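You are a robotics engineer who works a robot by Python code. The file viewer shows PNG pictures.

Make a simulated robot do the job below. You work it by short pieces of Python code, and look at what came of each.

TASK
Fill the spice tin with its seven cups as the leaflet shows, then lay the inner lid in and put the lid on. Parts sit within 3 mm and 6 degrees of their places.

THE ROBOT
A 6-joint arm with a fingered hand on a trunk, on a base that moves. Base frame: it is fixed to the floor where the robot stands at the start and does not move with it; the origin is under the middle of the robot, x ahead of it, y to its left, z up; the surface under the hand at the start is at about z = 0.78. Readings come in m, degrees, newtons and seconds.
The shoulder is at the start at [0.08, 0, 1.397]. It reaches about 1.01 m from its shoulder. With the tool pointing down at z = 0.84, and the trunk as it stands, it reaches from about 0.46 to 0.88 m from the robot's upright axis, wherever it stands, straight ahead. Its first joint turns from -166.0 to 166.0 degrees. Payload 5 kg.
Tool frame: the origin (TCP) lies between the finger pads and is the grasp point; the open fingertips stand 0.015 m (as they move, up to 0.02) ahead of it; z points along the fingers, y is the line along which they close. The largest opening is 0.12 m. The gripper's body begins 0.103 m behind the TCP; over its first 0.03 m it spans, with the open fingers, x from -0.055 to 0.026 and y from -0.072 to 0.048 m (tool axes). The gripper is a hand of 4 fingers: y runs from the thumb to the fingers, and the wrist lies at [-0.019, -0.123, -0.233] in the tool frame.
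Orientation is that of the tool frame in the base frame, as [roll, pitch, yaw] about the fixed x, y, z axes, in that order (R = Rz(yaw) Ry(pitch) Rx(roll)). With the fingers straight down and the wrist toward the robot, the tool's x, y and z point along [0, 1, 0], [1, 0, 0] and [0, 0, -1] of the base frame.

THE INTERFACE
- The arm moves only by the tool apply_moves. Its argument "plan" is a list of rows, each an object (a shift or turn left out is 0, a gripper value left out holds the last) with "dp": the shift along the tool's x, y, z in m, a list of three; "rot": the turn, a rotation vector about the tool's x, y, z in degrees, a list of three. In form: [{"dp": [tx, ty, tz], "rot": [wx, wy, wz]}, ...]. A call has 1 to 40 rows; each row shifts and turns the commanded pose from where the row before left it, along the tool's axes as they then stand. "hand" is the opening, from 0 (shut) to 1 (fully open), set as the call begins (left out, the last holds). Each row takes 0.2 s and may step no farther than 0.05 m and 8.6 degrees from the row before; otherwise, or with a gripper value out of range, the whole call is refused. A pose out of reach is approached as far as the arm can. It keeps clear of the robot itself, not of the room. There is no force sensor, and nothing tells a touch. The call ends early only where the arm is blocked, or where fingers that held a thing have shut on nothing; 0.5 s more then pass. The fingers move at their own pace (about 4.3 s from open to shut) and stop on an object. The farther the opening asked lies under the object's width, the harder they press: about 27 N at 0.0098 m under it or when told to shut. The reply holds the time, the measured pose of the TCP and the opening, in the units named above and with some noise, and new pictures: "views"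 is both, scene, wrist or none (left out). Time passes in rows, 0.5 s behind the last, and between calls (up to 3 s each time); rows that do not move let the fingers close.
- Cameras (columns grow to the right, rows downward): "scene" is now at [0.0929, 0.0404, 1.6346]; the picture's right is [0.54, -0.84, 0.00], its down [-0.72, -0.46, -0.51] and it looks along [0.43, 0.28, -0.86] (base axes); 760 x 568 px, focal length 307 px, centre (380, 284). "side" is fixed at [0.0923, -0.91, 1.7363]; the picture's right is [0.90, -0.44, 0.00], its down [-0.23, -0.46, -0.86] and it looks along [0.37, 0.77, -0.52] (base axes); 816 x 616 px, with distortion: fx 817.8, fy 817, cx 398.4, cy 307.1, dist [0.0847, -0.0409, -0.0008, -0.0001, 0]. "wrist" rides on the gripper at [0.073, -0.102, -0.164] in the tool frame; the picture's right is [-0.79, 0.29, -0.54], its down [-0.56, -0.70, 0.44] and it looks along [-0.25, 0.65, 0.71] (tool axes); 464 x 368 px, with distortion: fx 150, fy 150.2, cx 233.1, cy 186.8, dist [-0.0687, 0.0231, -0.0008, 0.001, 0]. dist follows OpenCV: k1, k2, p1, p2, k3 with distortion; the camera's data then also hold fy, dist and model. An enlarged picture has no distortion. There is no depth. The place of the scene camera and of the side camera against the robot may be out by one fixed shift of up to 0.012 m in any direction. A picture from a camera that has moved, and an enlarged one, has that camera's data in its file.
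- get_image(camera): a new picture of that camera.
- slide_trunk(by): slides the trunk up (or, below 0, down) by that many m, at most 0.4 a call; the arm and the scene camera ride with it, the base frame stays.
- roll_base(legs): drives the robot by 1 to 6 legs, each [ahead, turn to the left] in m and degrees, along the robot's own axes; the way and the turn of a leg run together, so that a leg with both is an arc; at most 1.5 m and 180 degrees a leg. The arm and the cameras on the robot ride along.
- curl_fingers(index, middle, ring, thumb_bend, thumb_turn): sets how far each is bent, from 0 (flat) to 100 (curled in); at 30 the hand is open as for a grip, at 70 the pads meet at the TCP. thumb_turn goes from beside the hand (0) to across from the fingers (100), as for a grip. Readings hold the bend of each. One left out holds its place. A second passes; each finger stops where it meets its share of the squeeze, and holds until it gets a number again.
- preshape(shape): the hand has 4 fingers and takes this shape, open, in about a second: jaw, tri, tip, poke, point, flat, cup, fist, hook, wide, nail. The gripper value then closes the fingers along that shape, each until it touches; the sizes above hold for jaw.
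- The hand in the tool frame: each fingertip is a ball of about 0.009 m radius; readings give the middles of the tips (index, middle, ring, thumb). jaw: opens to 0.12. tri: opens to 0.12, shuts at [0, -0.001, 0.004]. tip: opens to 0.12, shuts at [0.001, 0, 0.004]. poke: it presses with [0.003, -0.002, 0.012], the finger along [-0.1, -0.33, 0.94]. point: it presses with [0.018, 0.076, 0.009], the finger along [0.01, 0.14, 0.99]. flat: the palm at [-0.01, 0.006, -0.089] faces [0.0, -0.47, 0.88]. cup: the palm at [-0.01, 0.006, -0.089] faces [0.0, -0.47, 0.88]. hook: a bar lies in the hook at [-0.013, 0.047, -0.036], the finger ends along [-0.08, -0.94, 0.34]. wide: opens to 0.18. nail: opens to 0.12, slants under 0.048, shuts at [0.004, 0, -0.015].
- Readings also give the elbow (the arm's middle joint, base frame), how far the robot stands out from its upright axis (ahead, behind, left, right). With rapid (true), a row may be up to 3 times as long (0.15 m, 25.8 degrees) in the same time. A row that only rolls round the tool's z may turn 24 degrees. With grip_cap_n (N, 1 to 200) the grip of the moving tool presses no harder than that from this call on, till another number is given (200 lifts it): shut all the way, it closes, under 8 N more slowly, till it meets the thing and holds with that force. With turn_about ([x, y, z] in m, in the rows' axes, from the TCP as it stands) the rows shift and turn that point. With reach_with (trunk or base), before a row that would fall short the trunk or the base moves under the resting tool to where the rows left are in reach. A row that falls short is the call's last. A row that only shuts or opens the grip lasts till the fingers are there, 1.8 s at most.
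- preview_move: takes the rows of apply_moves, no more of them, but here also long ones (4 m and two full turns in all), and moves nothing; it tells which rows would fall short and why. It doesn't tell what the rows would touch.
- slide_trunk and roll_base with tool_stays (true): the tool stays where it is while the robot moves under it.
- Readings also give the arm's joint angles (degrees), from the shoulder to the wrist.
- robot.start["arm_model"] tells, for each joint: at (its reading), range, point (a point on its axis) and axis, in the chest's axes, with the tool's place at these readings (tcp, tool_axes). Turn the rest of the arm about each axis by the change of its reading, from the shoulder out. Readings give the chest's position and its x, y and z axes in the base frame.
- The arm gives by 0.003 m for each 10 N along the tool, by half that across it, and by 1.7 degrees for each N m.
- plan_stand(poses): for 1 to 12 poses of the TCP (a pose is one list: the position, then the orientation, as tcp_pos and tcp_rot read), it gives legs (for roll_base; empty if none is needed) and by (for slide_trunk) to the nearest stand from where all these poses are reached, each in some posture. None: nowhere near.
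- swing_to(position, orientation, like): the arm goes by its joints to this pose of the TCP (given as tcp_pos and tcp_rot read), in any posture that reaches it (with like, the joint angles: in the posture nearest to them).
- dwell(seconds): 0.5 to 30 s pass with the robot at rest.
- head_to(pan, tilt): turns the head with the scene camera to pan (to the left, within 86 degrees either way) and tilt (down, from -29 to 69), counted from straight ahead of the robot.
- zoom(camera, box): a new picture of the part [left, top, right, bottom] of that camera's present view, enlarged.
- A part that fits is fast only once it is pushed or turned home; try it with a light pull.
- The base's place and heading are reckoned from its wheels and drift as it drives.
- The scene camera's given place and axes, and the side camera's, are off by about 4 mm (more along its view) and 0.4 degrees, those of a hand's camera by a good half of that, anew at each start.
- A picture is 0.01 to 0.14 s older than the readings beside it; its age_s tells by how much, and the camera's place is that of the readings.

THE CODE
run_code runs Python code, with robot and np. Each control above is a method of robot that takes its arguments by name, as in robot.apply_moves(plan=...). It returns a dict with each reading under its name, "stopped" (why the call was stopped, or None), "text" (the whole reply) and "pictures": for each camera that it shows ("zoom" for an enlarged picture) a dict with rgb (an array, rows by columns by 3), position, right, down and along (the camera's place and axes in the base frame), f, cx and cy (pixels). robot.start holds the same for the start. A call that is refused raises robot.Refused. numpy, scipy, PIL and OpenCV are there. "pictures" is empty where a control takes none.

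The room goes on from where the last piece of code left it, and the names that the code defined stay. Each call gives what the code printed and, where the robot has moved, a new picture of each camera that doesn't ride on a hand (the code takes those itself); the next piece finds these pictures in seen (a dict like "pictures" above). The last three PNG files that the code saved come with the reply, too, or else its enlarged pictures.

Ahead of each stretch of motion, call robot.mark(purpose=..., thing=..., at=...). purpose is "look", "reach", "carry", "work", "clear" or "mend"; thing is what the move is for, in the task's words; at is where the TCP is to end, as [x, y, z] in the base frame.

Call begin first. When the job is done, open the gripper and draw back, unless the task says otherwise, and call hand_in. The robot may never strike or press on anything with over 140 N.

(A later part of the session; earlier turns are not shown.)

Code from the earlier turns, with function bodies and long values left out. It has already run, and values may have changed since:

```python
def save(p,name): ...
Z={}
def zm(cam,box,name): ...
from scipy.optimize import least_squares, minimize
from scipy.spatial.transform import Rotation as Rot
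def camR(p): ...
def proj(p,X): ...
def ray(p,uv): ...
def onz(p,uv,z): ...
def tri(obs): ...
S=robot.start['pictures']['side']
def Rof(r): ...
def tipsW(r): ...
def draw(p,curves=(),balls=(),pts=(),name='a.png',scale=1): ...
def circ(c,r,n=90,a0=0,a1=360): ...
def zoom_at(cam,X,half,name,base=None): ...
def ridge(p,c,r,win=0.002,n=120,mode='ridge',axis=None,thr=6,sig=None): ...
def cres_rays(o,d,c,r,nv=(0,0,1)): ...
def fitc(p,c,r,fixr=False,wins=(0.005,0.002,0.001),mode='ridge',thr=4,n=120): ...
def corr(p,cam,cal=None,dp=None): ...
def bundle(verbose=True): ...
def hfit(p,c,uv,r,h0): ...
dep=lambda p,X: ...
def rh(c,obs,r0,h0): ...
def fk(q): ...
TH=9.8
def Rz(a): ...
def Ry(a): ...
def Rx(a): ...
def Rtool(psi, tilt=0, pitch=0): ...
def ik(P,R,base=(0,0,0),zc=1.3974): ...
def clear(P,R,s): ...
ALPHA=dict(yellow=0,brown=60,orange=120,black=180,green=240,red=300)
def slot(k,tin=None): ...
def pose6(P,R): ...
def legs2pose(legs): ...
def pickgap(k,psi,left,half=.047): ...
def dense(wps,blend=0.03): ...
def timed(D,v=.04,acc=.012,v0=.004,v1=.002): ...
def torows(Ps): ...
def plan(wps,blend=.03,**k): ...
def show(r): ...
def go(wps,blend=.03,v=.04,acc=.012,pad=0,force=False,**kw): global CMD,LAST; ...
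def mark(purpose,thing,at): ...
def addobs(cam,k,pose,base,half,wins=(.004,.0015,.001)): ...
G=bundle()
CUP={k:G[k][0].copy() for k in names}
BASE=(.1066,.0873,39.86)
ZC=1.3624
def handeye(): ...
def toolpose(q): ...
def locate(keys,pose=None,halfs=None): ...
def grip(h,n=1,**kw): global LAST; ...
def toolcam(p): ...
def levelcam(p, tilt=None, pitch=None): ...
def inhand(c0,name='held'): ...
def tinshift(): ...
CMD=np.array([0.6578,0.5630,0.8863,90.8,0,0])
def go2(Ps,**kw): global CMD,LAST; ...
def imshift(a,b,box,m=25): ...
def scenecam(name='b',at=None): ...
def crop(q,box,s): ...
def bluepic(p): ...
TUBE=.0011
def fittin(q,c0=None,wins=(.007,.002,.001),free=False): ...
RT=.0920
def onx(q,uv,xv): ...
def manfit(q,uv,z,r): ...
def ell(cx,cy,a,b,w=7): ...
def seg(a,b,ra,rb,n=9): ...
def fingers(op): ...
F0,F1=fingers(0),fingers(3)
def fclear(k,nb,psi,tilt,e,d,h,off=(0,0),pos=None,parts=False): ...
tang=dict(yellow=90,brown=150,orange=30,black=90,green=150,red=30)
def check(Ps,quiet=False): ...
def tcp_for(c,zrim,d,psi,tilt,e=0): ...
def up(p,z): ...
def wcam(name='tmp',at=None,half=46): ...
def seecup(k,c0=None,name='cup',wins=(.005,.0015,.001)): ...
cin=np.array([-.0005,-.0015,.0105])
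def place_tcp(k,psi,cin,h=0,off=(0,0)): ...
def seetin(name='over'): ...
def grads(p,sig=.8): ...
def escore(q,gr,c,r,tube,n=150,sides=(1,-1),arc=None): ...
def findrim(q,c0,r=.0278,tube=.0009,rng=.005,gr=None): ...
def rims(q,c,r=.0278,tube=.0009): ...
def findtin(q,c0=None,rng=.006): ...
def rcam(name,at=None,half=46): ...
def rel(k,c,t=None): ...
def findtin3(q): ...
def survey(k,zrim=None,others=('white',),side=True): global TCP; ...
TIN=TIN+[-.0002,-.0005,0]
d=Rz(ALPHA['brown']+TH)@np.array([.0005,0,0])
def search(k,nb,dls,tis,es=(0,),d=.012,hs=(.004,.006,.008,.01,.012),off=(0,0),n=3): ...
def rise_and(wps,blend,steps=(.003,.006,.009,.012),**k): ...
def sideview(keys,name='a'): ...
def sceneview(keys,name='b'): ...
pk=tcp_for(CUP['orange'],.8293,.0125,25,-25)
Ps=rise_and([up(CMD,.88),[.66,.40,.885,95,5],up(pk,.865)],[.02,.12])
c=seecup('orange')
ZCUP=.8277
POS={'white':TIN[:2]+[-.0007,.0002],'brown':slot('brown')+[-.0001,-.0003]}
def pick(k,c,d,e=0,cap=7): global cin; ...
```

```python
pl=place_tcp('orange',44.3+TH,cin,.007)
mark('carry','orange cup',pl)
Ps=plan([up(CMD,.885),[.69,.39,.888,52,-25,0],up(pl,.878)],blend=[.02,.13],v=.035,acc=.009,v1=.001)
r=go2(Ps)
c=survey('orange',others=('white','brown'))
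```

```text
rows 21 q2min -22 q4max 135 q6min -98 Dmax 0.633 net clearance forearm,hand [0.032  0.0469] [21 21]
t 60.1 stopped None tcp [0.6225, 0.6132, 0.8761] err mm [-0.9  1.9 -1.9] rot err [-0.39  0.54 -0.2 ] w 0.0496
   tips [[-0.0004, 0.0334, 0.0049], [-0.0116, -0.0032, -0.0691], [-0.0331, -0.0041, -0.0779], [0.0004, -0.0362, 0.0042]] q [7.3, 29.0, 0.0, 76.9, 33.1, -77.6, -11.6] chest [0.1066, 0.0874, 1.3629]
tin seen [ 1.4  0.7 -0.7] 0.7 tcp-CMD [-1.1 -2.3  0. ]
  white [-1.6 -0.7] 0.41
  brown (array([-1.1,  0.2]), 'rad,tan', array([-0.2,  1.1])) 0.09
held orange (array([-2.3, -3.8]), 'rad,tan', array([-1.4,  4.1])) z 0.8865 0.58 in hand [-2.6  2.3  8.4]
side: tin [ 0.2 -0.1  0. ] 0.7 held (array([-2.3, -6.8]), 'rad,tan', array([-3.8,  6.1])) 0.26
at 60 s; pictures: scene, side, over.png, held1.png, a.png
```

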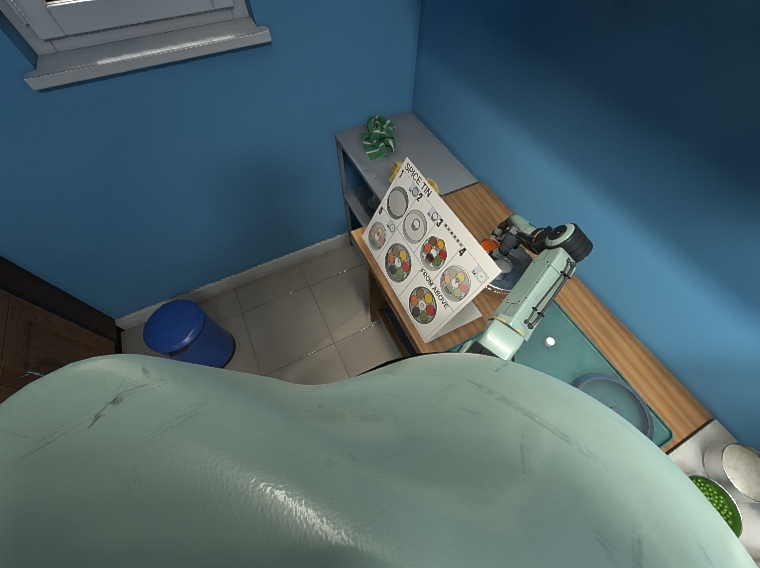

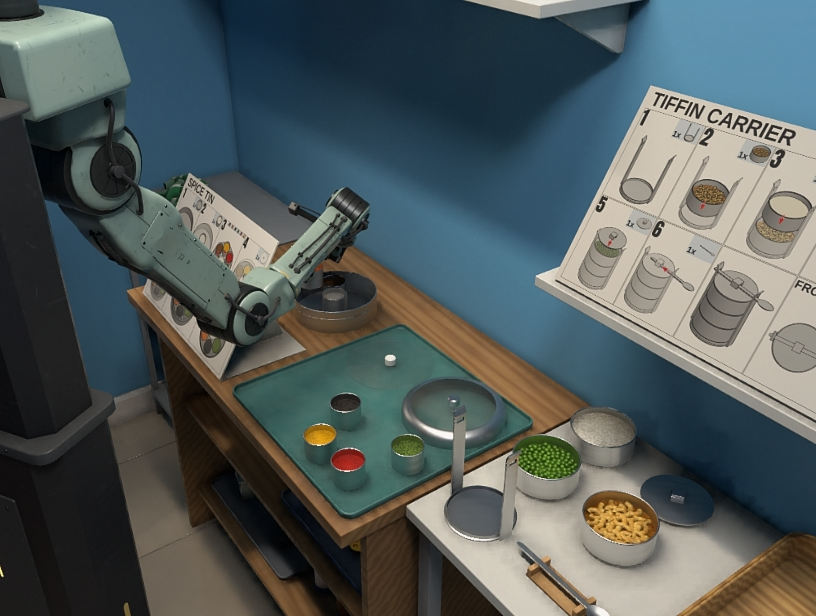

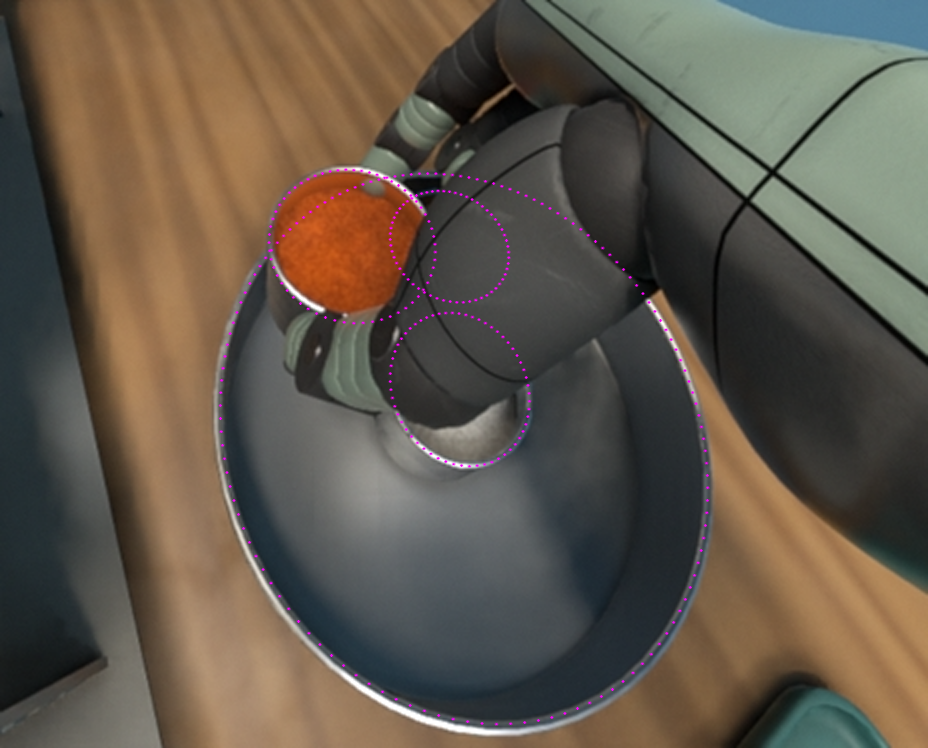

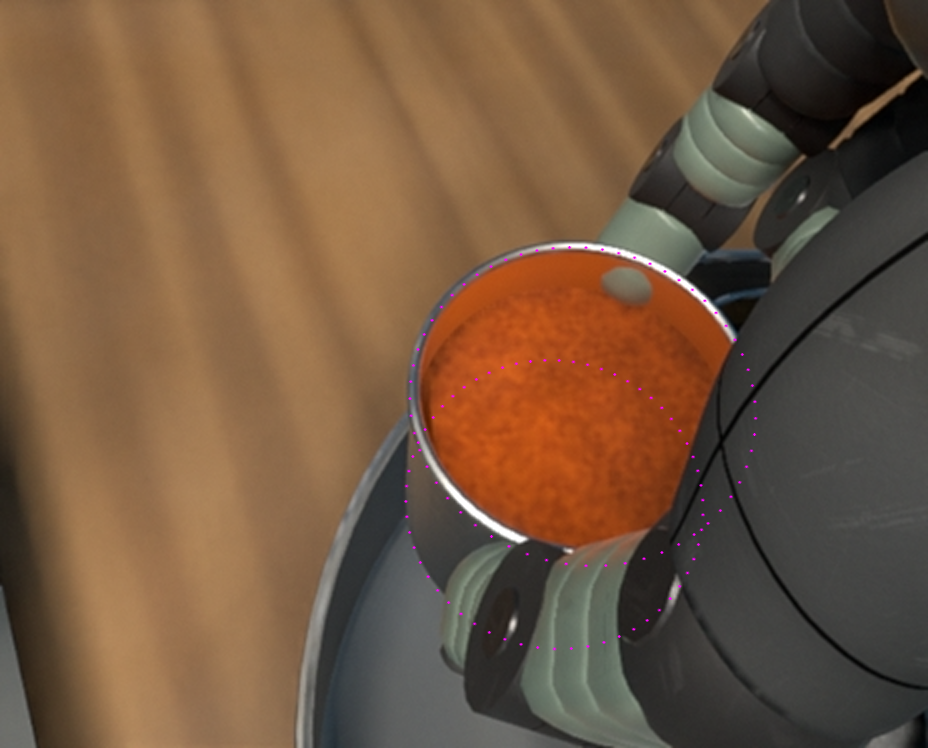

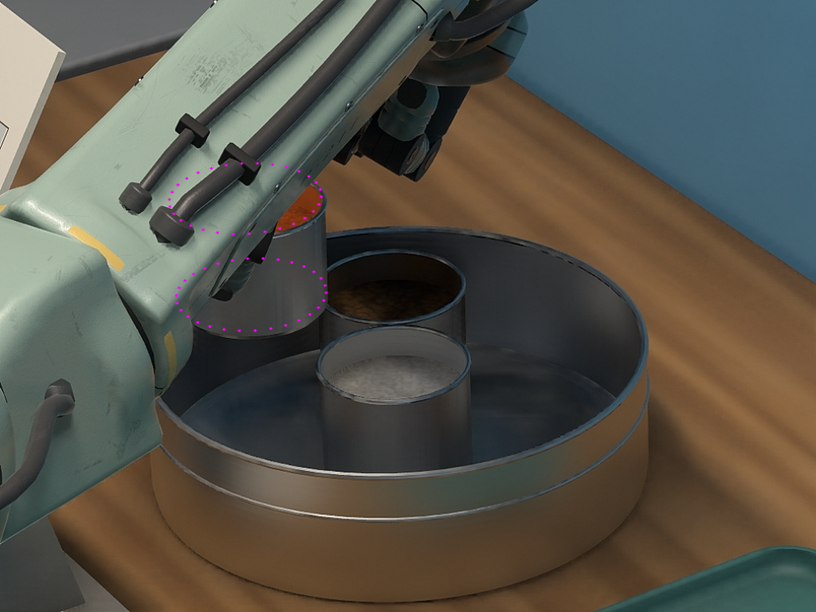

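```python
def tinfit_w(q):
    # 3-dof shift of the camera from the steel-against-wood edge
    c,s=findtin(q); qb=bluepic(q); x=c-TIN
    for w in (.0022,.0012):
        uv=ridge(qb,TIN+x,RT+.0013,w,n=300,mode='dn',thr=9,sig=1.0); d=ray(q,uv)
        f=lambda v:np.r_[(cres_rays(q['position'],d,TIN+v,RT)-TUBE)/.0003,v[2]/.0006]
        x=least_squares(f,x,loss='cauchy',x_scale=.001).x
    e=f(x)[:-1]; ok=abs(e)<2; return TIN+x,uv[ok],e[ok].std()*.3
def escore3(q,gr,c,Rm,r,tube,**k):
    q2=dict(q); q2['position']=Rm.T@(q['position']-c); q2['right'],q2['down'],q2['along']=camR(q)@Rm; return escore(q2,gr,np.zeros(3),r,tube,**k)
def survey3(k,others=('white',),z0=None,zs=.0015):
    global TCP,CT
    q=rcam('over',TIN,92); ct,uv,e=tinfit_w(q); sh=ct-TIN; q['position']=q['position']-sh; P,R=toolpose(q); TCP=P
    print('tin seen',np.round(sh*1000,1),len(uv),round(e,2),'tcp-CMD',np.round((P-CMD[:3])*1000,1))
    for j in others:
        c,s=findrim(q,np.r_[slot(j),ZCUP],rng=.003); print('  ',j,rel(j,c),round(s,2))
    draw(q,pts=uv,name='over.png',scale=2)
    qw=rcam('held1'); qw['position']=qw['position']-sh
    qs=corr(zoom_at('side',TIN+[0,0,.01],51,'a',S),'side'); ts,s=findtin(qs,rng=.002); qs['position']=qs['position']-(ts-TIN); print('side tin',np.round((ts-TIN)*1000,1))
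    qc=corr(zoom_at('scene',TIN,47,'b'),'scene'); tc,s=findtin(qc,TIN+[.002,.0025,0],rng=.003); qc['position']=qc['position']-(tc-TIN); print('scene tin',np.round((tc-TIN)*1000,1),round(s,2))
    z0=z0 or P[2]+cin[2]; cams=[(qw,grads(qw),1.5),(qs,grads(qs),1),(qc,grads(qc),1)]
    c0,s=findrim(qw,np.r_[(P+Rz(CMD[3])@cin)[:2],z0],rng=.004); dv=c0-qw['position']; dv/=dv[2]; print('wrist only',rel(k,c0),round(z0,4))
    def f(x):
        c=c0+x[:3]*.001; Rm=Rot.from_rotvec(np.r_[x[3:],0],degrees=True).as_matrix(); s=0
        for q_,g_,w in cams: s+=w*(escore3(q_,g_,c,Rm,.0278,.0009,n=100)+escore3(q_,g_,c-Rm[:,2]*.0403,Rm,.0277,0,n=100,sides=(1,),arc='front'))
        return -s+.01*(x[2]*.001/zs)**2+.003*(x[3:]**2).sum()
    best=min((minimize(f,np.r_[dv*z,0,0],method='Nelder-Mead',options=dict(xatol=.05,fatol=1e-3,maxfev=250,initial_simplex=np.r_[dv*z,0,0]+np.r_[np.zeros((1,5)),np.diag([.4,.4,.4,1,1])])) for z in (-3,-2,-1,0,1)),key=lambda s:s.fun)
    c=c0+best.x[:3]*.001; CT=Rot.from_rotvec(np.r_[best.x[3:],0],degrees=True).as_matrix(); cb=c-CT[:,2]*.0403
    print('held rim',rel(k,c),'z',round(c[2],4),'tilt',np.round(best.x[3:],1),'bottom',rel(k,cb),'in hand',np.round(Rz(-CMD[3])@(c-P)*1000,1))
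    cv=[c+circ([0,0,0],.0278,36)@CT.T,cb+circ([0,0,0],.0277,36)@CT.T]
    draw(qw,curves=cv+[rims(qw,TIN,RT)],name='held1.png',scale=2); draw(qs,curves=cv,name='a.png'); draw(qc,curves=cv+[circ(TIN,RT,60)],name='b.png')
    return c,cb
import time; t0=time.time()
c,cb=survey3('orange'); print(time.time()-t0)
```

```text
tin seen [0.1 0.1 1.6] 189 0.14 tcp-CMD [ 0.2 -1.8 -2.3]
   white [-0.8 -0.4] 0.39
side tin [ 0.2 -0.   0. ]
scene tin [2.5 2.3 0. ] 0.27
wrist only (array([-1.1, -3. ]), 'rad,tan', array([-1.6,  2.8])) 0.8841
held rim (array([ 0.1, -0.9]), 'rad,tan', array([-0.7,  0.5])) z 0.8819 tilt [-1.1  1.2] bottom (array([-0.7, -1.6]), 'rad,tan', array([-0.8,  1.6])) in hand [-0.1  2.8  6.2]
10.66928482055664
at 60 s; pictures: held1.png, a.png, b.png
```

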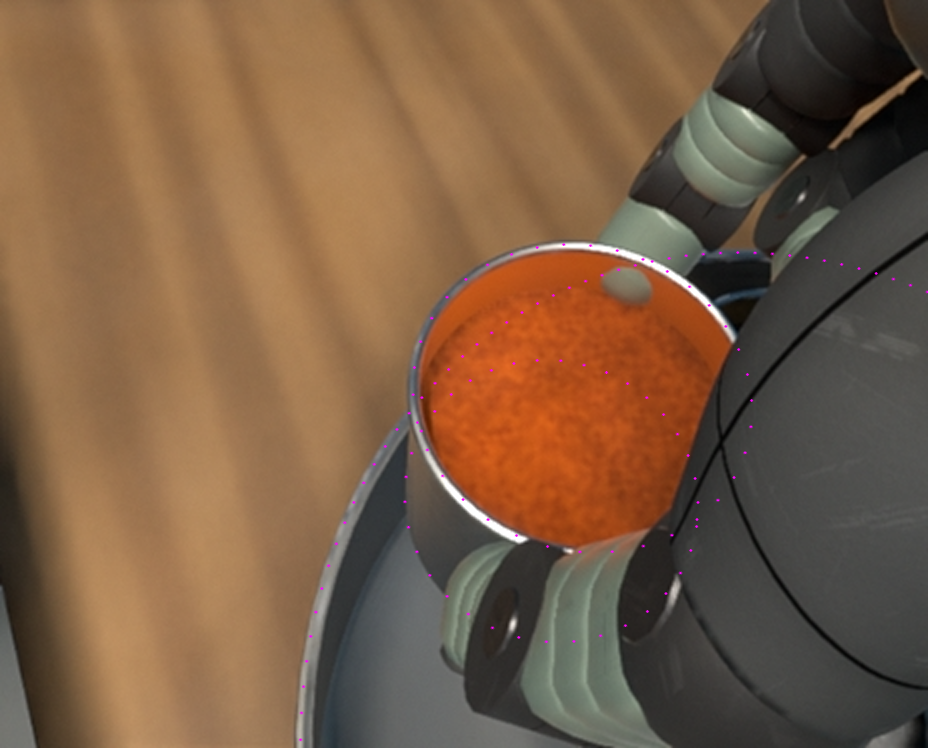

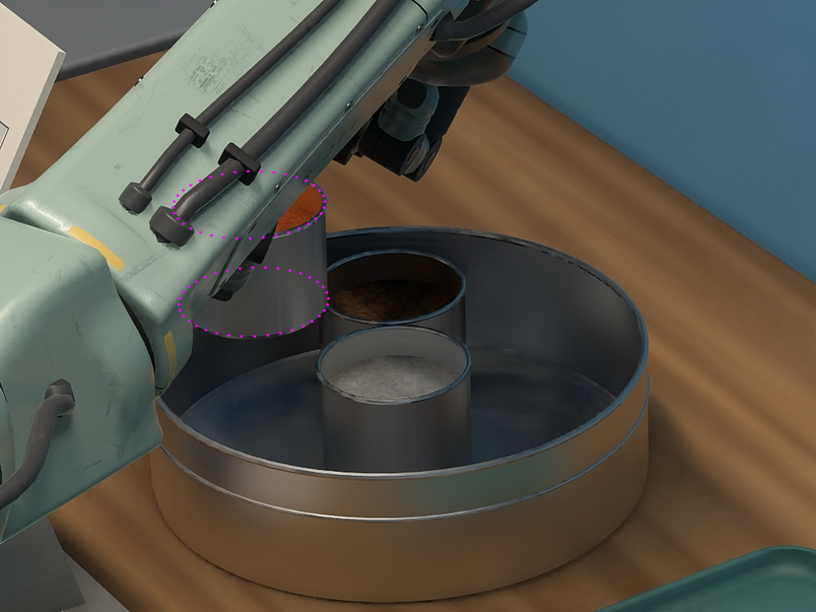

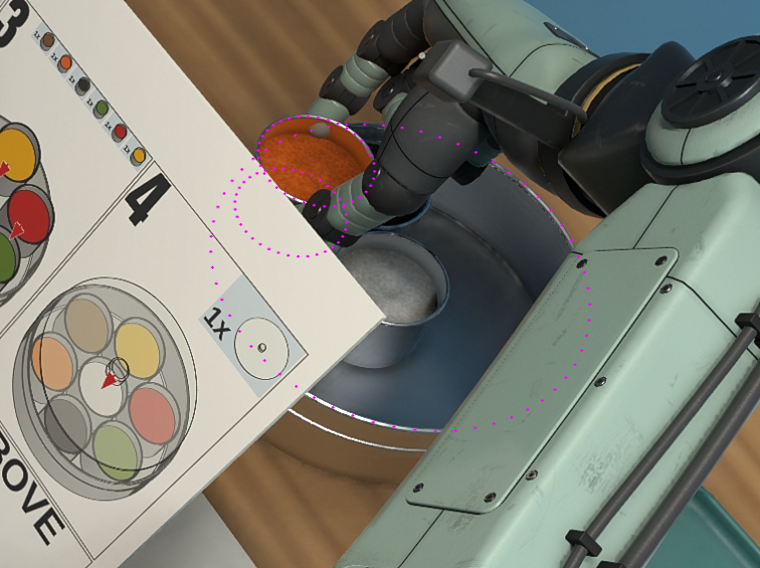

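```python
def fclearP(P,psi,tilt,nb,F=None):
    R=Rtool(psi,tilt); F=np.r_[F0,F1] if F is None else F; X=P+F[:,:3]@R.T; out=[]
    def dist(dr,dz): return np.where(dz>0,np.hypot(np.maximum(dr,0),dz),dr)-F[:,3]
    rr=np.linalg.norm(X[:,:2]-TIN[:2],axis=1); out.append(dist(abs(rr-RT)-TUBE,X[:,2]-TIN[2]-.001).min())
    for j in nb: out.append(dist(np.linalg.norm(X[:,:2]-POS[j],axis=1)-.0282,X[:,2]-ZCUP-.0005).min())
    return np.array(out)
def bestshift(k,c,cb,h,nb,dpsi=True,wt=.35):
    cm=(c+2*cb)/3; dz=ZCUP+h-c[2]
    def f(x):
        m=fclearP(TCP+[x[0]*.001,x[1]*.001,dz],CMD[3]+x[2]*dpsi,CMD[4],nb).min()*1000; e=np.linalg.norm((cm[:2]-slot(k))*1000+x[:2]); return -min(m,2.5)+wt*e*e+.01*x[2]**2
    x=minimize(f,np.r_[(slot(k)-cm[:2])*1000,0],method='Nelder-Mead',options=dict(initial_simplex=np.r_[(slot(k)-cm[:2])*1000,0]+np.r_[np.zeros((1,3)),np.eye(3)])).x
    print('h',h,'shift',np.round(x,1),'clear',np.round(fclearP(TCP+[x[0]*.001,x[1]*.001,dz],CMD[3]+x[2]*dpsi,CMD[4],nb)*1000,1),'cup',rel(k,cm+np.r_[x[:2],0]*.001))
    return np.r_[x[:2]*.001,dz,x[2]*dpsi,0,0]
cin=Rz(-CMD[3])@(c-TCP)
for h in (.002,.004): bestshift('orange',c,cb,h,['white','brown'])
d=bestshift('orange',c,cb,.006,['white','brown'])
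tgt=CMD+d+[0,0,.006,0,0,0]
r=go2(plan([up(tgt,CMD[2]-.004),tgt],blend=.002,v=.012,acc=.004,v0=.002,v1=.001))
c,cb=survey3('orange')
for h in (.002,.004,.006): bestshift('orange',c,cb,h,['white','brown'])
```

```text
h 0.002 shift [0.  1.  1.9] clear [-0.1 15.5 -0.1] cup (array([-0.5, -0.3]), 'rad,tan', array([0. , 0.6]))
h 0.004 shift [0.  1.  1.4] clear [ 0.3 16.8  0.3] cup (array([-0.5, -0.4]), 'rad,tan', array([0. , 0.6]))
h 0.006 shift [-0.   1.   0.8] clear [ 0.8 18.1  0.8] cup (array([-0.5, -0.4]), 'rad,tan', array([0. , 0.6]))
  rows 7 q2min 28 q4max 77 q6min -77 Dmax 0.655 net clearance forearm,hand [0.032  0.0444] [0 3]
t 61.9 stopped None tcp [0.6241, 0.6126, 0.8351] err mm [ 0.8  0.3 -0.7] rot err [ 0.08  0.43 -0.13] w 0.0495
   tips [[-0.0004, 0.0334, 0.0049], [-0.0116, -0.0032, -0.0691], [-0.0331, -0.0041, -0.0779], [0.0004, -0.0362, 0.0042]] q [7.4, 28.6, 0.0, 70.2, 34.8, -72.1, -16.6] chest [0.1067, 0.0875, 1.3629]
tin seen [ 0.1  1.3 -1.1] 135 0.12 tcp-CMD [ 0.7 -1.8 -1.3]
   white [-0.6 -0.6] 0.33
side tin [ 0.2 -0.1  0. ]
scene tin [2.4 2.5 0. ] 0.24
wrist only (array([ 0.6, -0.5]), 'rad,tan', array([-0.8, -0.1])) 0.8407
held rim (array([0.7, 0.2]), 'rad,tan', array([-0.3, -0.6])) z 0.8402 tilt [-1.4  0.8] bottom (array([ 0.1, -0.8]), 'rad,tan', array([-0.7,  0.4])) in hand [0.1 2.7 5.7]
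h 0.002 shift [-0.7  0.1  0.8] clear [ 0.  15.6  0. ] cup (array([-0.4, -0.4]), 'rad,tan', array([-0. ,  0.6]))
h 0.004 shift [-0.7  0.1  0.2] clear [ 0.5 16.9  0.5] cup (array([-0.4, -0.4]), 'rad,tan', array([-0. ,  0.6]))
h 0.006 shift [-0.7  0.1 -0.3] clear [ 1.  18.3  1. ] cup (array([-0.4, -0.4]), 'rad,tan', array([-0. ,  0.6]))
at 62 s; pictures: scene, side, held1.png, a.png, b.png
```

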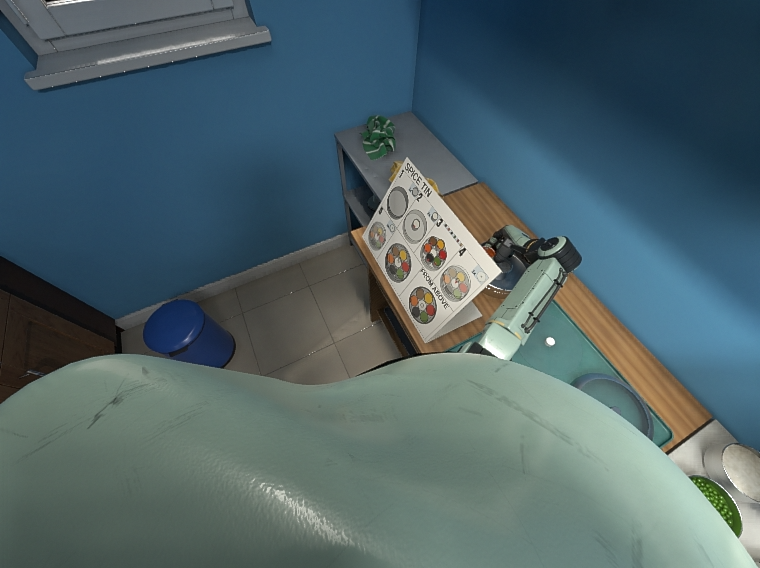

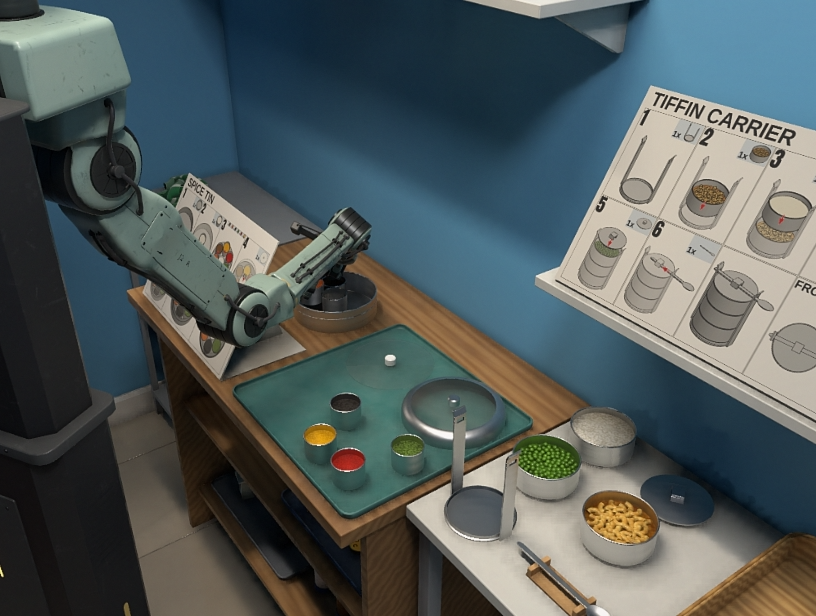

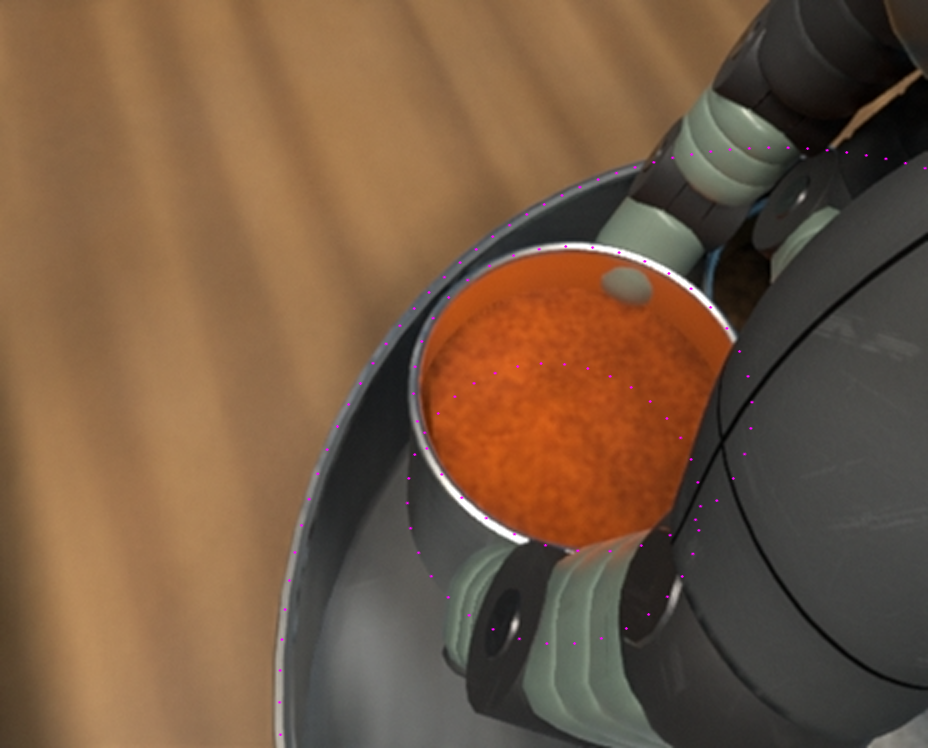

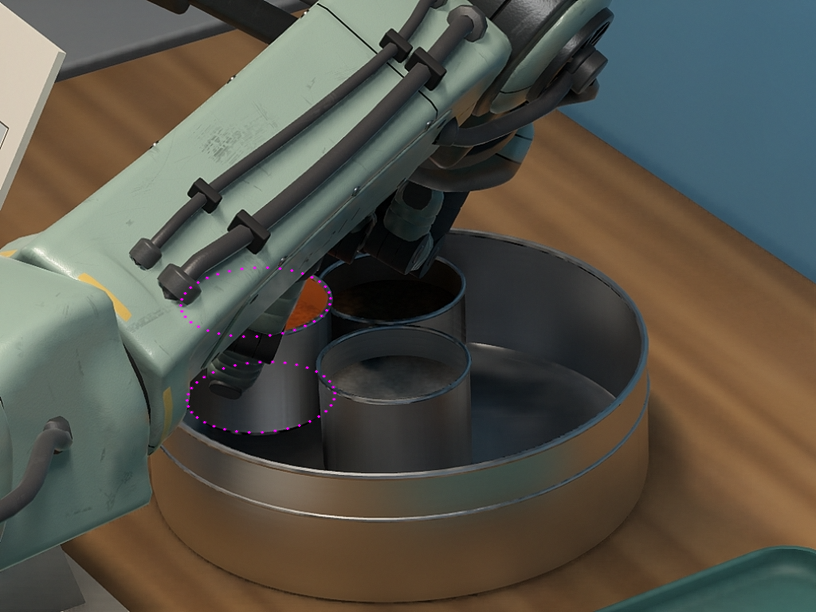

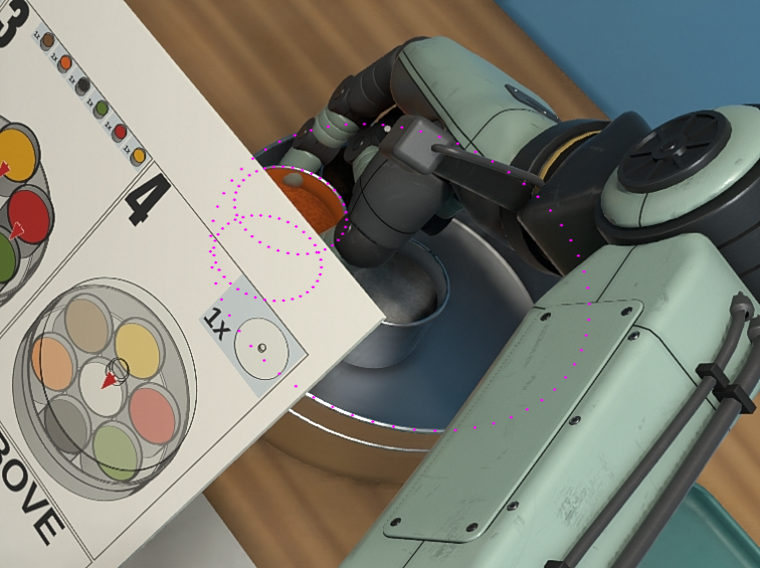

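```python
d=bestshift('orange',c,cb,.004,['white','brown'])
r=go2(plan([CMD+d],v=.004,acc=.003,v0=.002,v1=.001))
mark('clear','orange cup',up(CMD,.87))
r=grip(.0575/.12)
c,cb=survey3('orange',z0=ZCUP,zs=.0005)
ts,o=sideview(['white','brown','orange'])
```

```text
h 0.004 shift [-0.7  0.1  0.2] clear [ 0.5 16.9  0.5] cup (array([-0.4, -0.4]), 'rad,tan', array([-0. ,  0.6]))
  rows 3 q2min 28 q4max 71 q6min -72 Dmax 0.659 net clearance forearm,hand [0.0362 0.0461] [0 3]
t 63.0 stopped None tcp [0.6238, 0.6149, 0.8271] err mm [ 1.2  2.5 -0.2] rot err [0.01 0.48 0.12] w 0.0495
   tips [[-0.0004, 0.0334, 0.0049], [-0.0116, -0.0032, -0.0691], [-0.0331, -0.0041, -0.0779], [0.0004, -0.0362, 0.0042]] q [7.4, 28.6, 0.0, 68.7, 35.3, -71.1, -17.9] chest [0.1067, 0.0874, 1.3629]
t 64.5 stopped None tcp [0.6239, 0.6151, 0.8275] err mm [1.3 2.7 0.2] rot err [-0.05  0.4   0.12] w 0.0576
   tips [[0.0003, 0.0385, 0.0048], [-0.0113, -0.0044, -0.0575], [-0.0325, -0.0082, -0.0674], [0.0, -0.039, 0.0041]] q [7.4, 28.6, 0.0, 68.7, 35.3, -71.1, -17.9] chest [0.1066, 0.0874, 1.3629]
   bend [50.0, 94.0, 96.0, 51.0, 100.0]
tin seen [0.9 1.1 0.7] 130 0.2 tcp-CMD [-0.2 -1.6 -1.9]
   white [-0.6 -0.6] 0.3
side tin [ 0.1 -0.1  0. ]
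scene tin [2.1 2.6 0. ] 0.21
wrist only (array([-0.8, -0.1]), 'rad,tan', array([0.4, 0.7])) 0.8277
held rim (array([-0.9,  0. ]), 'rad,tan', array([0.6, 0.7])) z 0.8278 tilt [-0.9 -0.3] bottom (array([-0.7, -0.6]), 'rad,tan', array([0., 1.])) in hand [-0.3  2.5  2.4]
side: tin [0.2 0.  0. ] 0.6
    white [-0.9  0.9] 0.74
    brown (array([-0.1,  0.4]), 'rad,tan', array([0.4, 0.3])) 0.74
    orange (array([-0.7,  1.4]), 'rad,tan', array([ 1.5, -0.4])) 0.38
at 64 s; pictures: scene, side, held1.png, b.png, a.png
```

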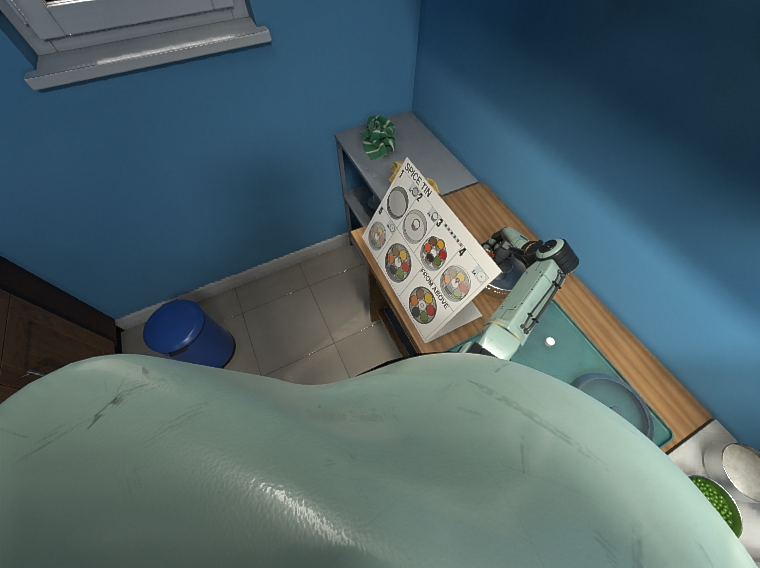

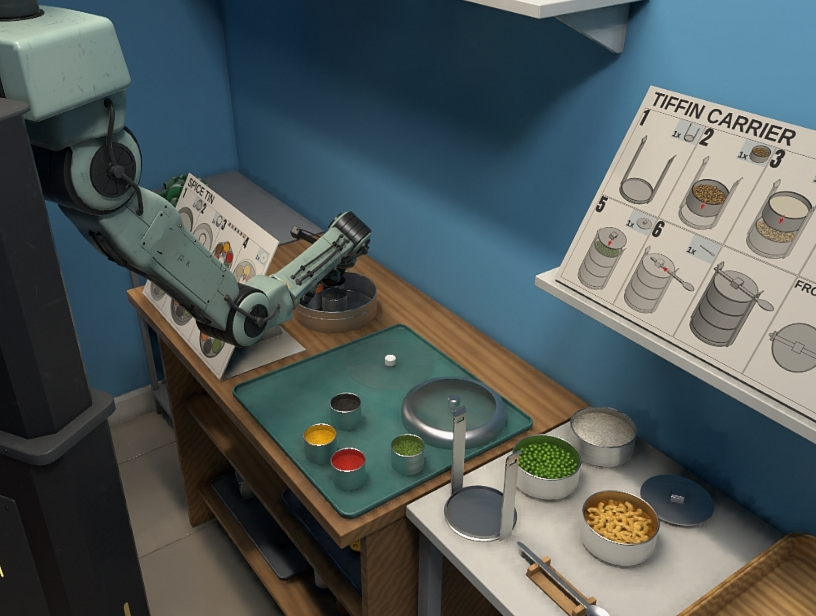

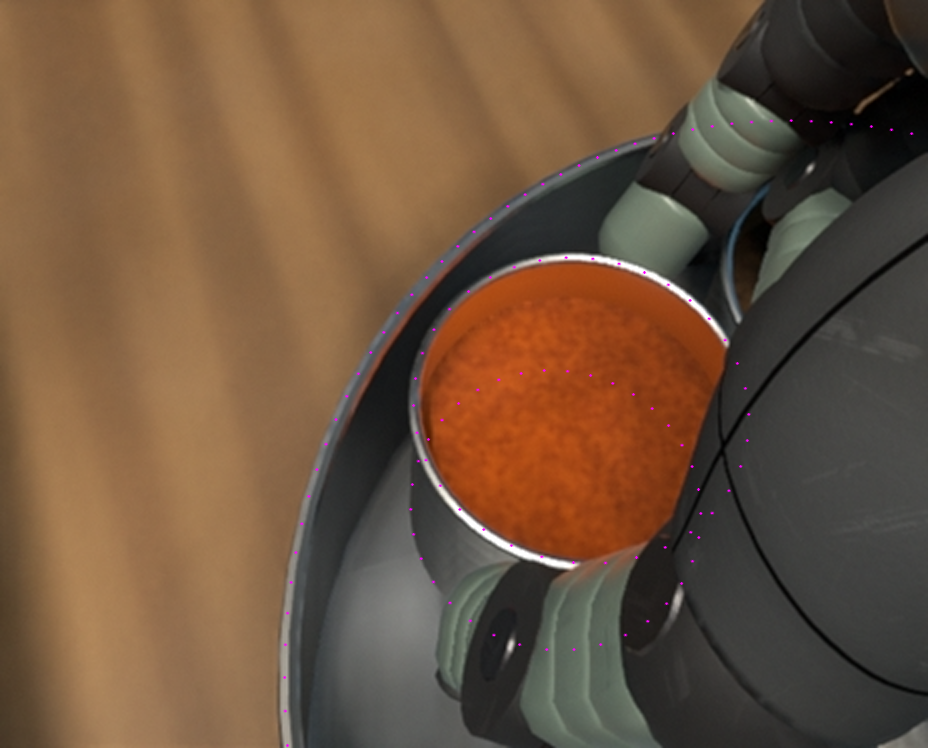

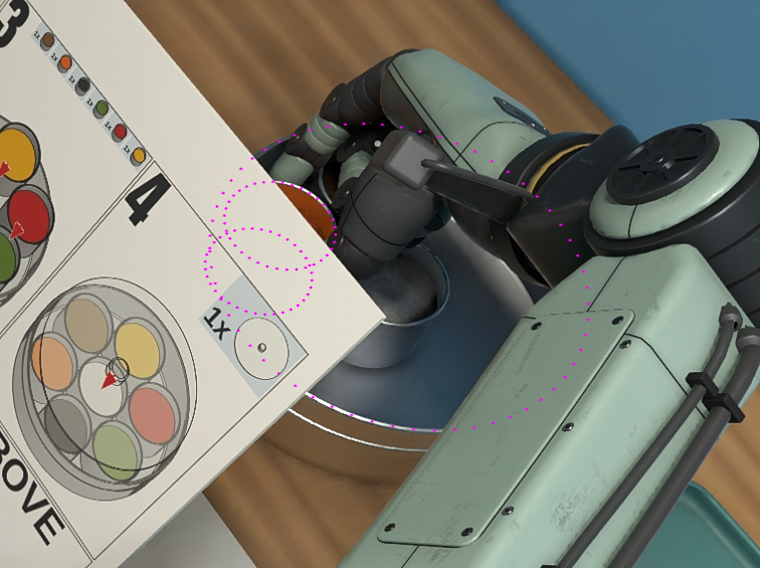

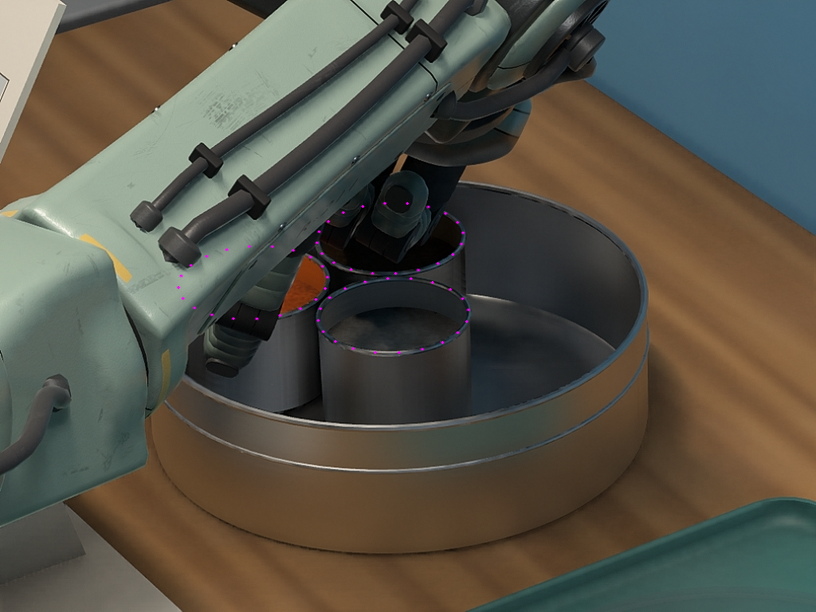

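```python
POS['orange']=slot('orange')+[-.0008,.0002]
for k in ('black','green','red','yellow'): POS[k]=slot(k)
def search(k,nb,dls,tis,es=(0,),d=.012,hs=(.006,.008,.01,.012,.014),off=(0,0),n=2):
    print(k,nb)
    for h in hs:
        res=[]
        for dl in dls:
            for ti in tis:
                for e in es:
                    m,P_,R_=fclear(k,nb,tang[k]+TH+dl,ti,e,d,h,off=off,pos=POS,parts=True); s=ik(P_,R_,BASE,ZC); s2=ik(up(P_,.875),R_,BASE,ZC)
                    if s is None or s2['q'][5]<-112.5: continue
                    res.append((float(round(m.min()*1000,1)),float(tang[k]+dl),ti,float(e*1000),np.round(m*1000,1).tolist(),float(round(clear(P_,R_,s)[0]-.043,3)),round(s2['q'][5])))
        print('  h',h,sorted(res,reverse=True)[:n])
search('black',['white','orange'],np.arange(8,20,1),(0,-10,-20))
search('green',['white','black'],np.arange(0,20,1),(-10,0,10,20,30))
search('green',['white','black'],np.arange(-6,20,1),(-10,0,10,20),es=(.004,))
search('green',['white','red'],np.arange(-20,-5,1),(-10,0,10,20))
search('red',['white','green'],np.arange(8,22,1),(0,10,15))
search('red',['white','yellow'],np.arange(-20,-5,1),(-10,0,10))
search('yellow',['white','brown'],np.arange(-20,-5,1),(0,10,20))
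search('yellow',['white','brown','red'],np.arange(-3,4,1),(0,10),es=(0,-.004,-.006,-.008,-.009),hs=(.01,.012,.016,.02,.024))
search('black',['white','orange','green'],np.arange(-3,4,1),(0,-10),es=(0,.004,.006,.008,.009),hs=(.01,.012,.016,.02,.024))
```

```text
black ['white', 'orange']
  h 0.006 [(0.2, 104.0, -20, 0.0, [0.2, 19.8, 0.5], 0.05, -102), (-0.0, 101.0, -10, 0.0, [0.3, 24.9, -0.0], 0.042, -101)]
  h 0.008 [(0.6, 104.0, -20, 0.0, [0.6, 21.5, 1.2], 0.05, -102), (0.5, 103.0, -20, 0.0, [1.1, 21.1, 0.5], 0.049, -102)]
  h 0.01 [(1.3, 103.0, -20, 0.0, [1.7, 22.8, 1.3], 0.049, -102), (1.2, 104.0, -20, 0.0, [1.2, 22.1, 2.0], 0.05, -102)]
  h 0.012 [(2.1, 103.0, -20, 0.0, [2.3, 23.1, 2.1], 0.049, -102), (1.7, 104.0, -20, 0.0, [1.7, 22.5, 2.7], 0.05, -102)]
  h 0.014 [(2.8, 103.0, -20, 0.0, [2.8, 23.5, 2.9], 0.049, -102), (2.4, 102.0, -10, 0.0, [2.4, 24.5, 2.8], 0.041, -101)]
green ['white', 'black']
  h 0.006 [(-3.1, 152.0, 20, 0.0, [-1.1, 31.2, -3.1], 0.085, -112), (-3.7, 151.0, 20, 0.0, [-0.5, 31.7, -3.7], 0.085, -112)]
  h 0.008 [(-3.1, 152.0, 20, 0.0, [-0.1, 31.2, -3.1], 0.085, -112), (-3.2, 153.0, 30, 0.0, [-3.2, 30.7, -2.6], 0.106, -110)]
  h 0.01 [(-2.5, 154.0, 30, 0.0, [-2.5, 30.2, -2.0], 0.105, -110), (-2.6, 153.0, 30, 0.0, [-2.0, 30.7, -2.6], 0.106, -110)]
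  h 0.012 [(-1.7, 155.0, 30, 0.0, [-1.7, 29.6, -1.3], 0.104, -111), (-2.0, 156.0, 30, 0.0, [-2.0, 29.0, -0.7], 0.104, -111)]
  h 0.014 [(-0.7, 156.0, 30, 0.0, [-0.7, 29.1, -0.7], 0.104, -111), (-1.1, 157.0, 30, 0.0, [-1.1, 28.5, -0.0], 0.103, -112)]
green ['white', 'black']
  h 0.006 [(-2.7, 149.0, 20, 4.0, [-2.7, 34.6, -1.3], 0.088, -112), (-2.9, 150.0, 20, 4.0, [-2.9, 35.1, -0.6], 0.088, -112)]
  h 0.008 [(-1.7, 149.0, 20, 4.0, [-1.7, 34.6, -1.3], 0.088, -112), (-1.9, 150.0, 20, 4.0, [-1.9, 35.1, -0.6], 0.088, -112)]
  h 0.01 [(-0.9, 150.0, 20, 4.0, [-0.9, 35.1, -0.6], 0.088, -112), (-1.3, 149.0, 20, 4.0, [-0.9, 34.6, -1.3], 0.088, -112)]
  h 0.012 [(-0.6, 150.0, 20, 4.0, [0.3, 35.1, -0.6], 0.088, -112), (-1.3, 149.0, 20, 4.0, [0.1, 34.6, -1.3], 0.088, -112)]
  h 0.014 [(-0.6, 150.0, 20, 4.0, [1.4, 35.1, -0.6], 0.088, -112), (-1.2, 149.0, 20, 4.0, [0.9, 34.6, -1.2], 0.088, -112)]
green ['white', 'red']
  h 0.006 [(0.0, 140.0, 0, 0.0, [0.3, 26.4, 0.0], 0.065, -111), (-0.2, 139.0, 0, 0.0, [-0.2, 25.8, 0.8], 0.065, -111)]
  h 0.008 [(0.2, 140.0, 0, 0.0, [0.7, 26.4, 0.2], 0.065, -111), (0.2, 139.0, 0, 0.0, [0.2, 25.8, 0.9], 0.065, -111)]
  h 0.01 [(0.6, 139.0, 0, 0.0, [0.6, 25.8, 1.0], 0.065, -111), (0.2, 140.0, 0, 0.0, [1.2, 26.4, 0.2], 0.065, -111)]
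  h 0.012 [(1.1, 139.0, 0, 0.0, [1.2, 25.8, 1.1], 0.065, -111), (0.7, 138.0, 0, 0.0, [0.7, 25.2, 1.8], 0.065, -111)]
  h 0.014 [(1.3, 139.0, 0, 0.0, [1.6, 25.8, 1.3], 0.065, -111), (1.1, 138.0, 0, 0.0, [1.1, 25.2, 1.9], 0.065, -111)]
red ['white', 'green']
  h 0.006 [(0.7, 44.0, 15, 0.0, [0.8, 25.1, 0.7], 0.005, -74), (0.5, 43.0, 10, 0.0, [0.5, 25.9, 0.8], 0.02, -76)]
  h 0.008 [(1.0, 44.0, 15, 0.0, [1.0, 25.1, 1.4], 0.005, -74), (0.8, 43.0, 10, 0.0, [0.8, 25.9, 1.2], 0.019, -76)]
  h 0.01 [(1.2, 43.0, 15, 0.0, [1.7, 25.8, 1.2], 0.003, -74), (1.1, 44.0, 15, 0.0, [1.1, 25.2, 1.9], 0.005, -74)]
  h 0.012 [(1.8, 43.0, 15, 0.0, [1.8, 25.9, 1.8], 0.003, -74), (1.4, 42.0, 10, 0.0, [1.8, 26.5, 1.4], 0.017, -76)]
  h 0.014 [(2.0, 43.0, 15, 0.0, [2.0, 26.0, 2.4], 0.002, -74), (1.8, 42.0, 15, 0.0, [2.5, 26.6, 1.8], 0.0, -74)]
red ['white', 'yellow']
  h 0.006 [(0.3, 19.0, 10, 0.0, [0.3, 25.5, 0.6], -0.023, -78), (-0.1, 20.0, 10, 0.0, [0.9, 26.1, -0.1], -0.021, -78)]
  h 0.008 [(0.8, 19.0, 10, 0.0, [0.8, 25.5, 1.1], -0.023, -78), (0.3, 20.0, 10, 0.0, [1.4, 26.1, 0.3], -0.022, -78)]
  h 0.01 [(1.6, 19.0, 10, 0.0, [1.6, 25.6, 1.6], -0.024, -78), (1.0, 18.0, 10, 0.0, [1.0, 25.0, 2.3], -0.025, -78)]
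  h 0.012 [(2.1, 19.0, 10, 0.0, [2.3, 25.7, 2.1], -0.024, -78), (1.7, 18.0, 10, 0.0, [1.7, 25.1, 2.8], -0.025, -78)]
  h 0.014 [(2.7, 19.0, 10, 0.0, [3.0, 25.7, 2.7], -0.024, -78), (2.4, 18.0, 10, 0.0, [2.4, 25.1, 3.4], -0.026, -78)]
yellow ['white', 'brown']
  h 0.006 [(0.4, 77.0, 20, 0.0, [0.8, 23.1, 0.4], 0.026, -71), (0.3, 79.0, 10, 0.0, [0.3, 25.9, 0.7], 0.044, -77)]
  h 0.008 [(1.1, 77.0, 20, 0.0, [1.1, 23.4, 1.2], 0.026, -71), (0.8, 79.0, 10, 0.0, [0.8, 26.0, 1.1], 0.044, -77)]
  h 0.01 [(1.7, 77.0, 20, 0.0, [1.7, 23.8, 1.9], 0.026, -71), (1.6, 79.0, 10, 0.0, [1.6, 26.0, 1.6], 0.044, -77)]
  h 0.012 [(2.3, 77.0, 20, 0.0, [2.3, 24.2, 2.7], 0.025, -71), (2.2, 79.0, 10, 0.0, [2.3, 26.1, 2.2], 0.044, -77)]
  h 0.014 [(2.9, 78.0, 20, 0.0, [3.4, 25.2, 2.9], 0.027, -72), (2.8, 77.0, 20, 0.0, [2.8, 24.5, 3.6], 0.025, -71)]
yellow ['white', 'brown', 'red']
  h 0.01 [(1.1, 90.0, 10, -9.0, [1.3, 40.2, 2.4, 1.1], 0.057, -79), (0.8, 91.0, 10, -8.0, [1.7, 39.3, 0.8, 0.9], 0.057, -80)]
  h 0.012 [(1.4, 91.0, 10, -8.0, [1.7, 39.3, 1.5, 1.4], 0.057, -80), (1.4, 90.0, 10, -9.0, [1.4, 40.2, 3.1, 1.6], 0.057, -79)]
  h 0.016 [(2.1, 89.0, 10, -9.0, [2.2, 39.9, 5.2, 2.1], 0.056, -79), (2.0, 91.0, 10, -8.0, [2.0, 39.4, 3.0, 2.5], 0.057, -80)]
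  h 0.02 [(3.2, 89.0, 10, -8.0, [3.2, 39.5, 5.9, 3.2], 0.056, -79), (3.0, 89.0, 0, -8.0, [3.0, 39.6, 5.8, 3.3], 0.074, -81)]
  h 0.024 [(5.0, 90.0, 10, -6.0, [5.0, 39.1, 6.3, 5.2], 0.056, -80), (4.9, 90.0, 0, -6.0, [4.9, 39.1, 6.2, 5.3], 0.074, -81)]
black ['white', 'orange', 'green']
  h 0.01 [(1.1, 90.0, -10, 9.0, [1.3, 29.3, 1.7, 1.1], 0.044, -98), (0.8, 89.0, -10, 9.0, [0.8, 29.1, 1.0, 1.8], 0.044, -98)]
  h 0.012 [(1.4, 90.0, -10, 9.0, [1.4, 31.3, 2.5, 1.6], 0.044, -98), (0.9, 91.0, -10, 9.0, [1.3, 31.4, 3.1, 0.9], 0.044, -98)]
  h 0.016 [(2.1, 91.0, -10, 9.0, [2.2, 35.3, 4.6, 2.1], 0.043, -98), (2.0, 89.0, -10, 8.0, [2.0, 34.9, 2.4, 2.5], 0.044, -98)]
  h 0.02 [(3.2, 91.0, -10, 8.0, [3.2, 38.4, 5.3, 3.2], 0.043, -98), (3.0, 91.0, 0, 8.0, [3.0, 38.5, 5.2, 3.3], 0.031, -95)]
  h 0.024 [(5.0, 90.0, -10, 6.0, [5.0, 38.0, 5.9, 5.2], 0.044, -98), (4.9, 90.0, 0, 6.0, [4.9, 38.0, 5.8, 5.3], 0.032, -94)]
at 64 s; pictures: none, as the robot has not moved
```

```python
search('green',['white'],np.arange(-10,3,1),(0,5,10,15),d=.015,hs=(0,),n=6)
for psi,ti in [(141,0),(142,0),(143,0),(144,0),(145,5),(147,10)]:
    pl=tcp_for(slot('green'),ZCUP,.015,psi+TH,ti)
    print(psi,ti,[np.round(ik(up(pl,z)[:3],Rtool(*pl[3:]),BASE,ZC)['q'][5],1) for z in (.817,.872)],np.round(fclearP(pl[:3],pl[3],ti,['white'])*1000,1), robot.preview_move(plan=torows([CMD,up(CMD,.872),up(pl,.872)]))['text'].split('\n')[0])
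```

```text
green ['white']
  h 0 [(1.8, 146.0, 0, 0.0, [1.8, 22.5], 0.072, -112), (1.2, 145.0, 0, 0.0, [1.2, 22.4], 0.069, -112), (0.6, 144.0, 0, 0.0, [0.6, 22.3], 0.068, -112), (-0.0, 143.0, 0, 0.0, [-0.0, 22.2], 0.067, -112), (-0.6, 142.0, 0, 0.0, [-0.6, 22.2], 0.066, -112), (-1.0, 144.0, 5, 0.0, [-1.0, 25.7], 0.065, -112)]
141 0 [np.float64(-100.7), np.float64(-111.1)] [-1.1 22.1] every row is in reach
142 0 [np.float64(-100.5), np.float64(-111.3)] [-0.5 22.2] every row is in reach
143 0 [np.float64(-100.1), np.float64(-111.4)] [ 0.1 22.2] every row is in reach
144 0 [np.float64(-99.7), np.float64(-111.5)] [ 0.7 22.3] every row is in reach
145 5 [np.float64(-103.3), np.float64(-112.2)] [-0.3 25.8] every row is in reach
147 10 [np.float64(-104.4), np.float64(-112.4)] [-0.7 29.5] every row is in reach
at 64 s; pictures: scene, side
```

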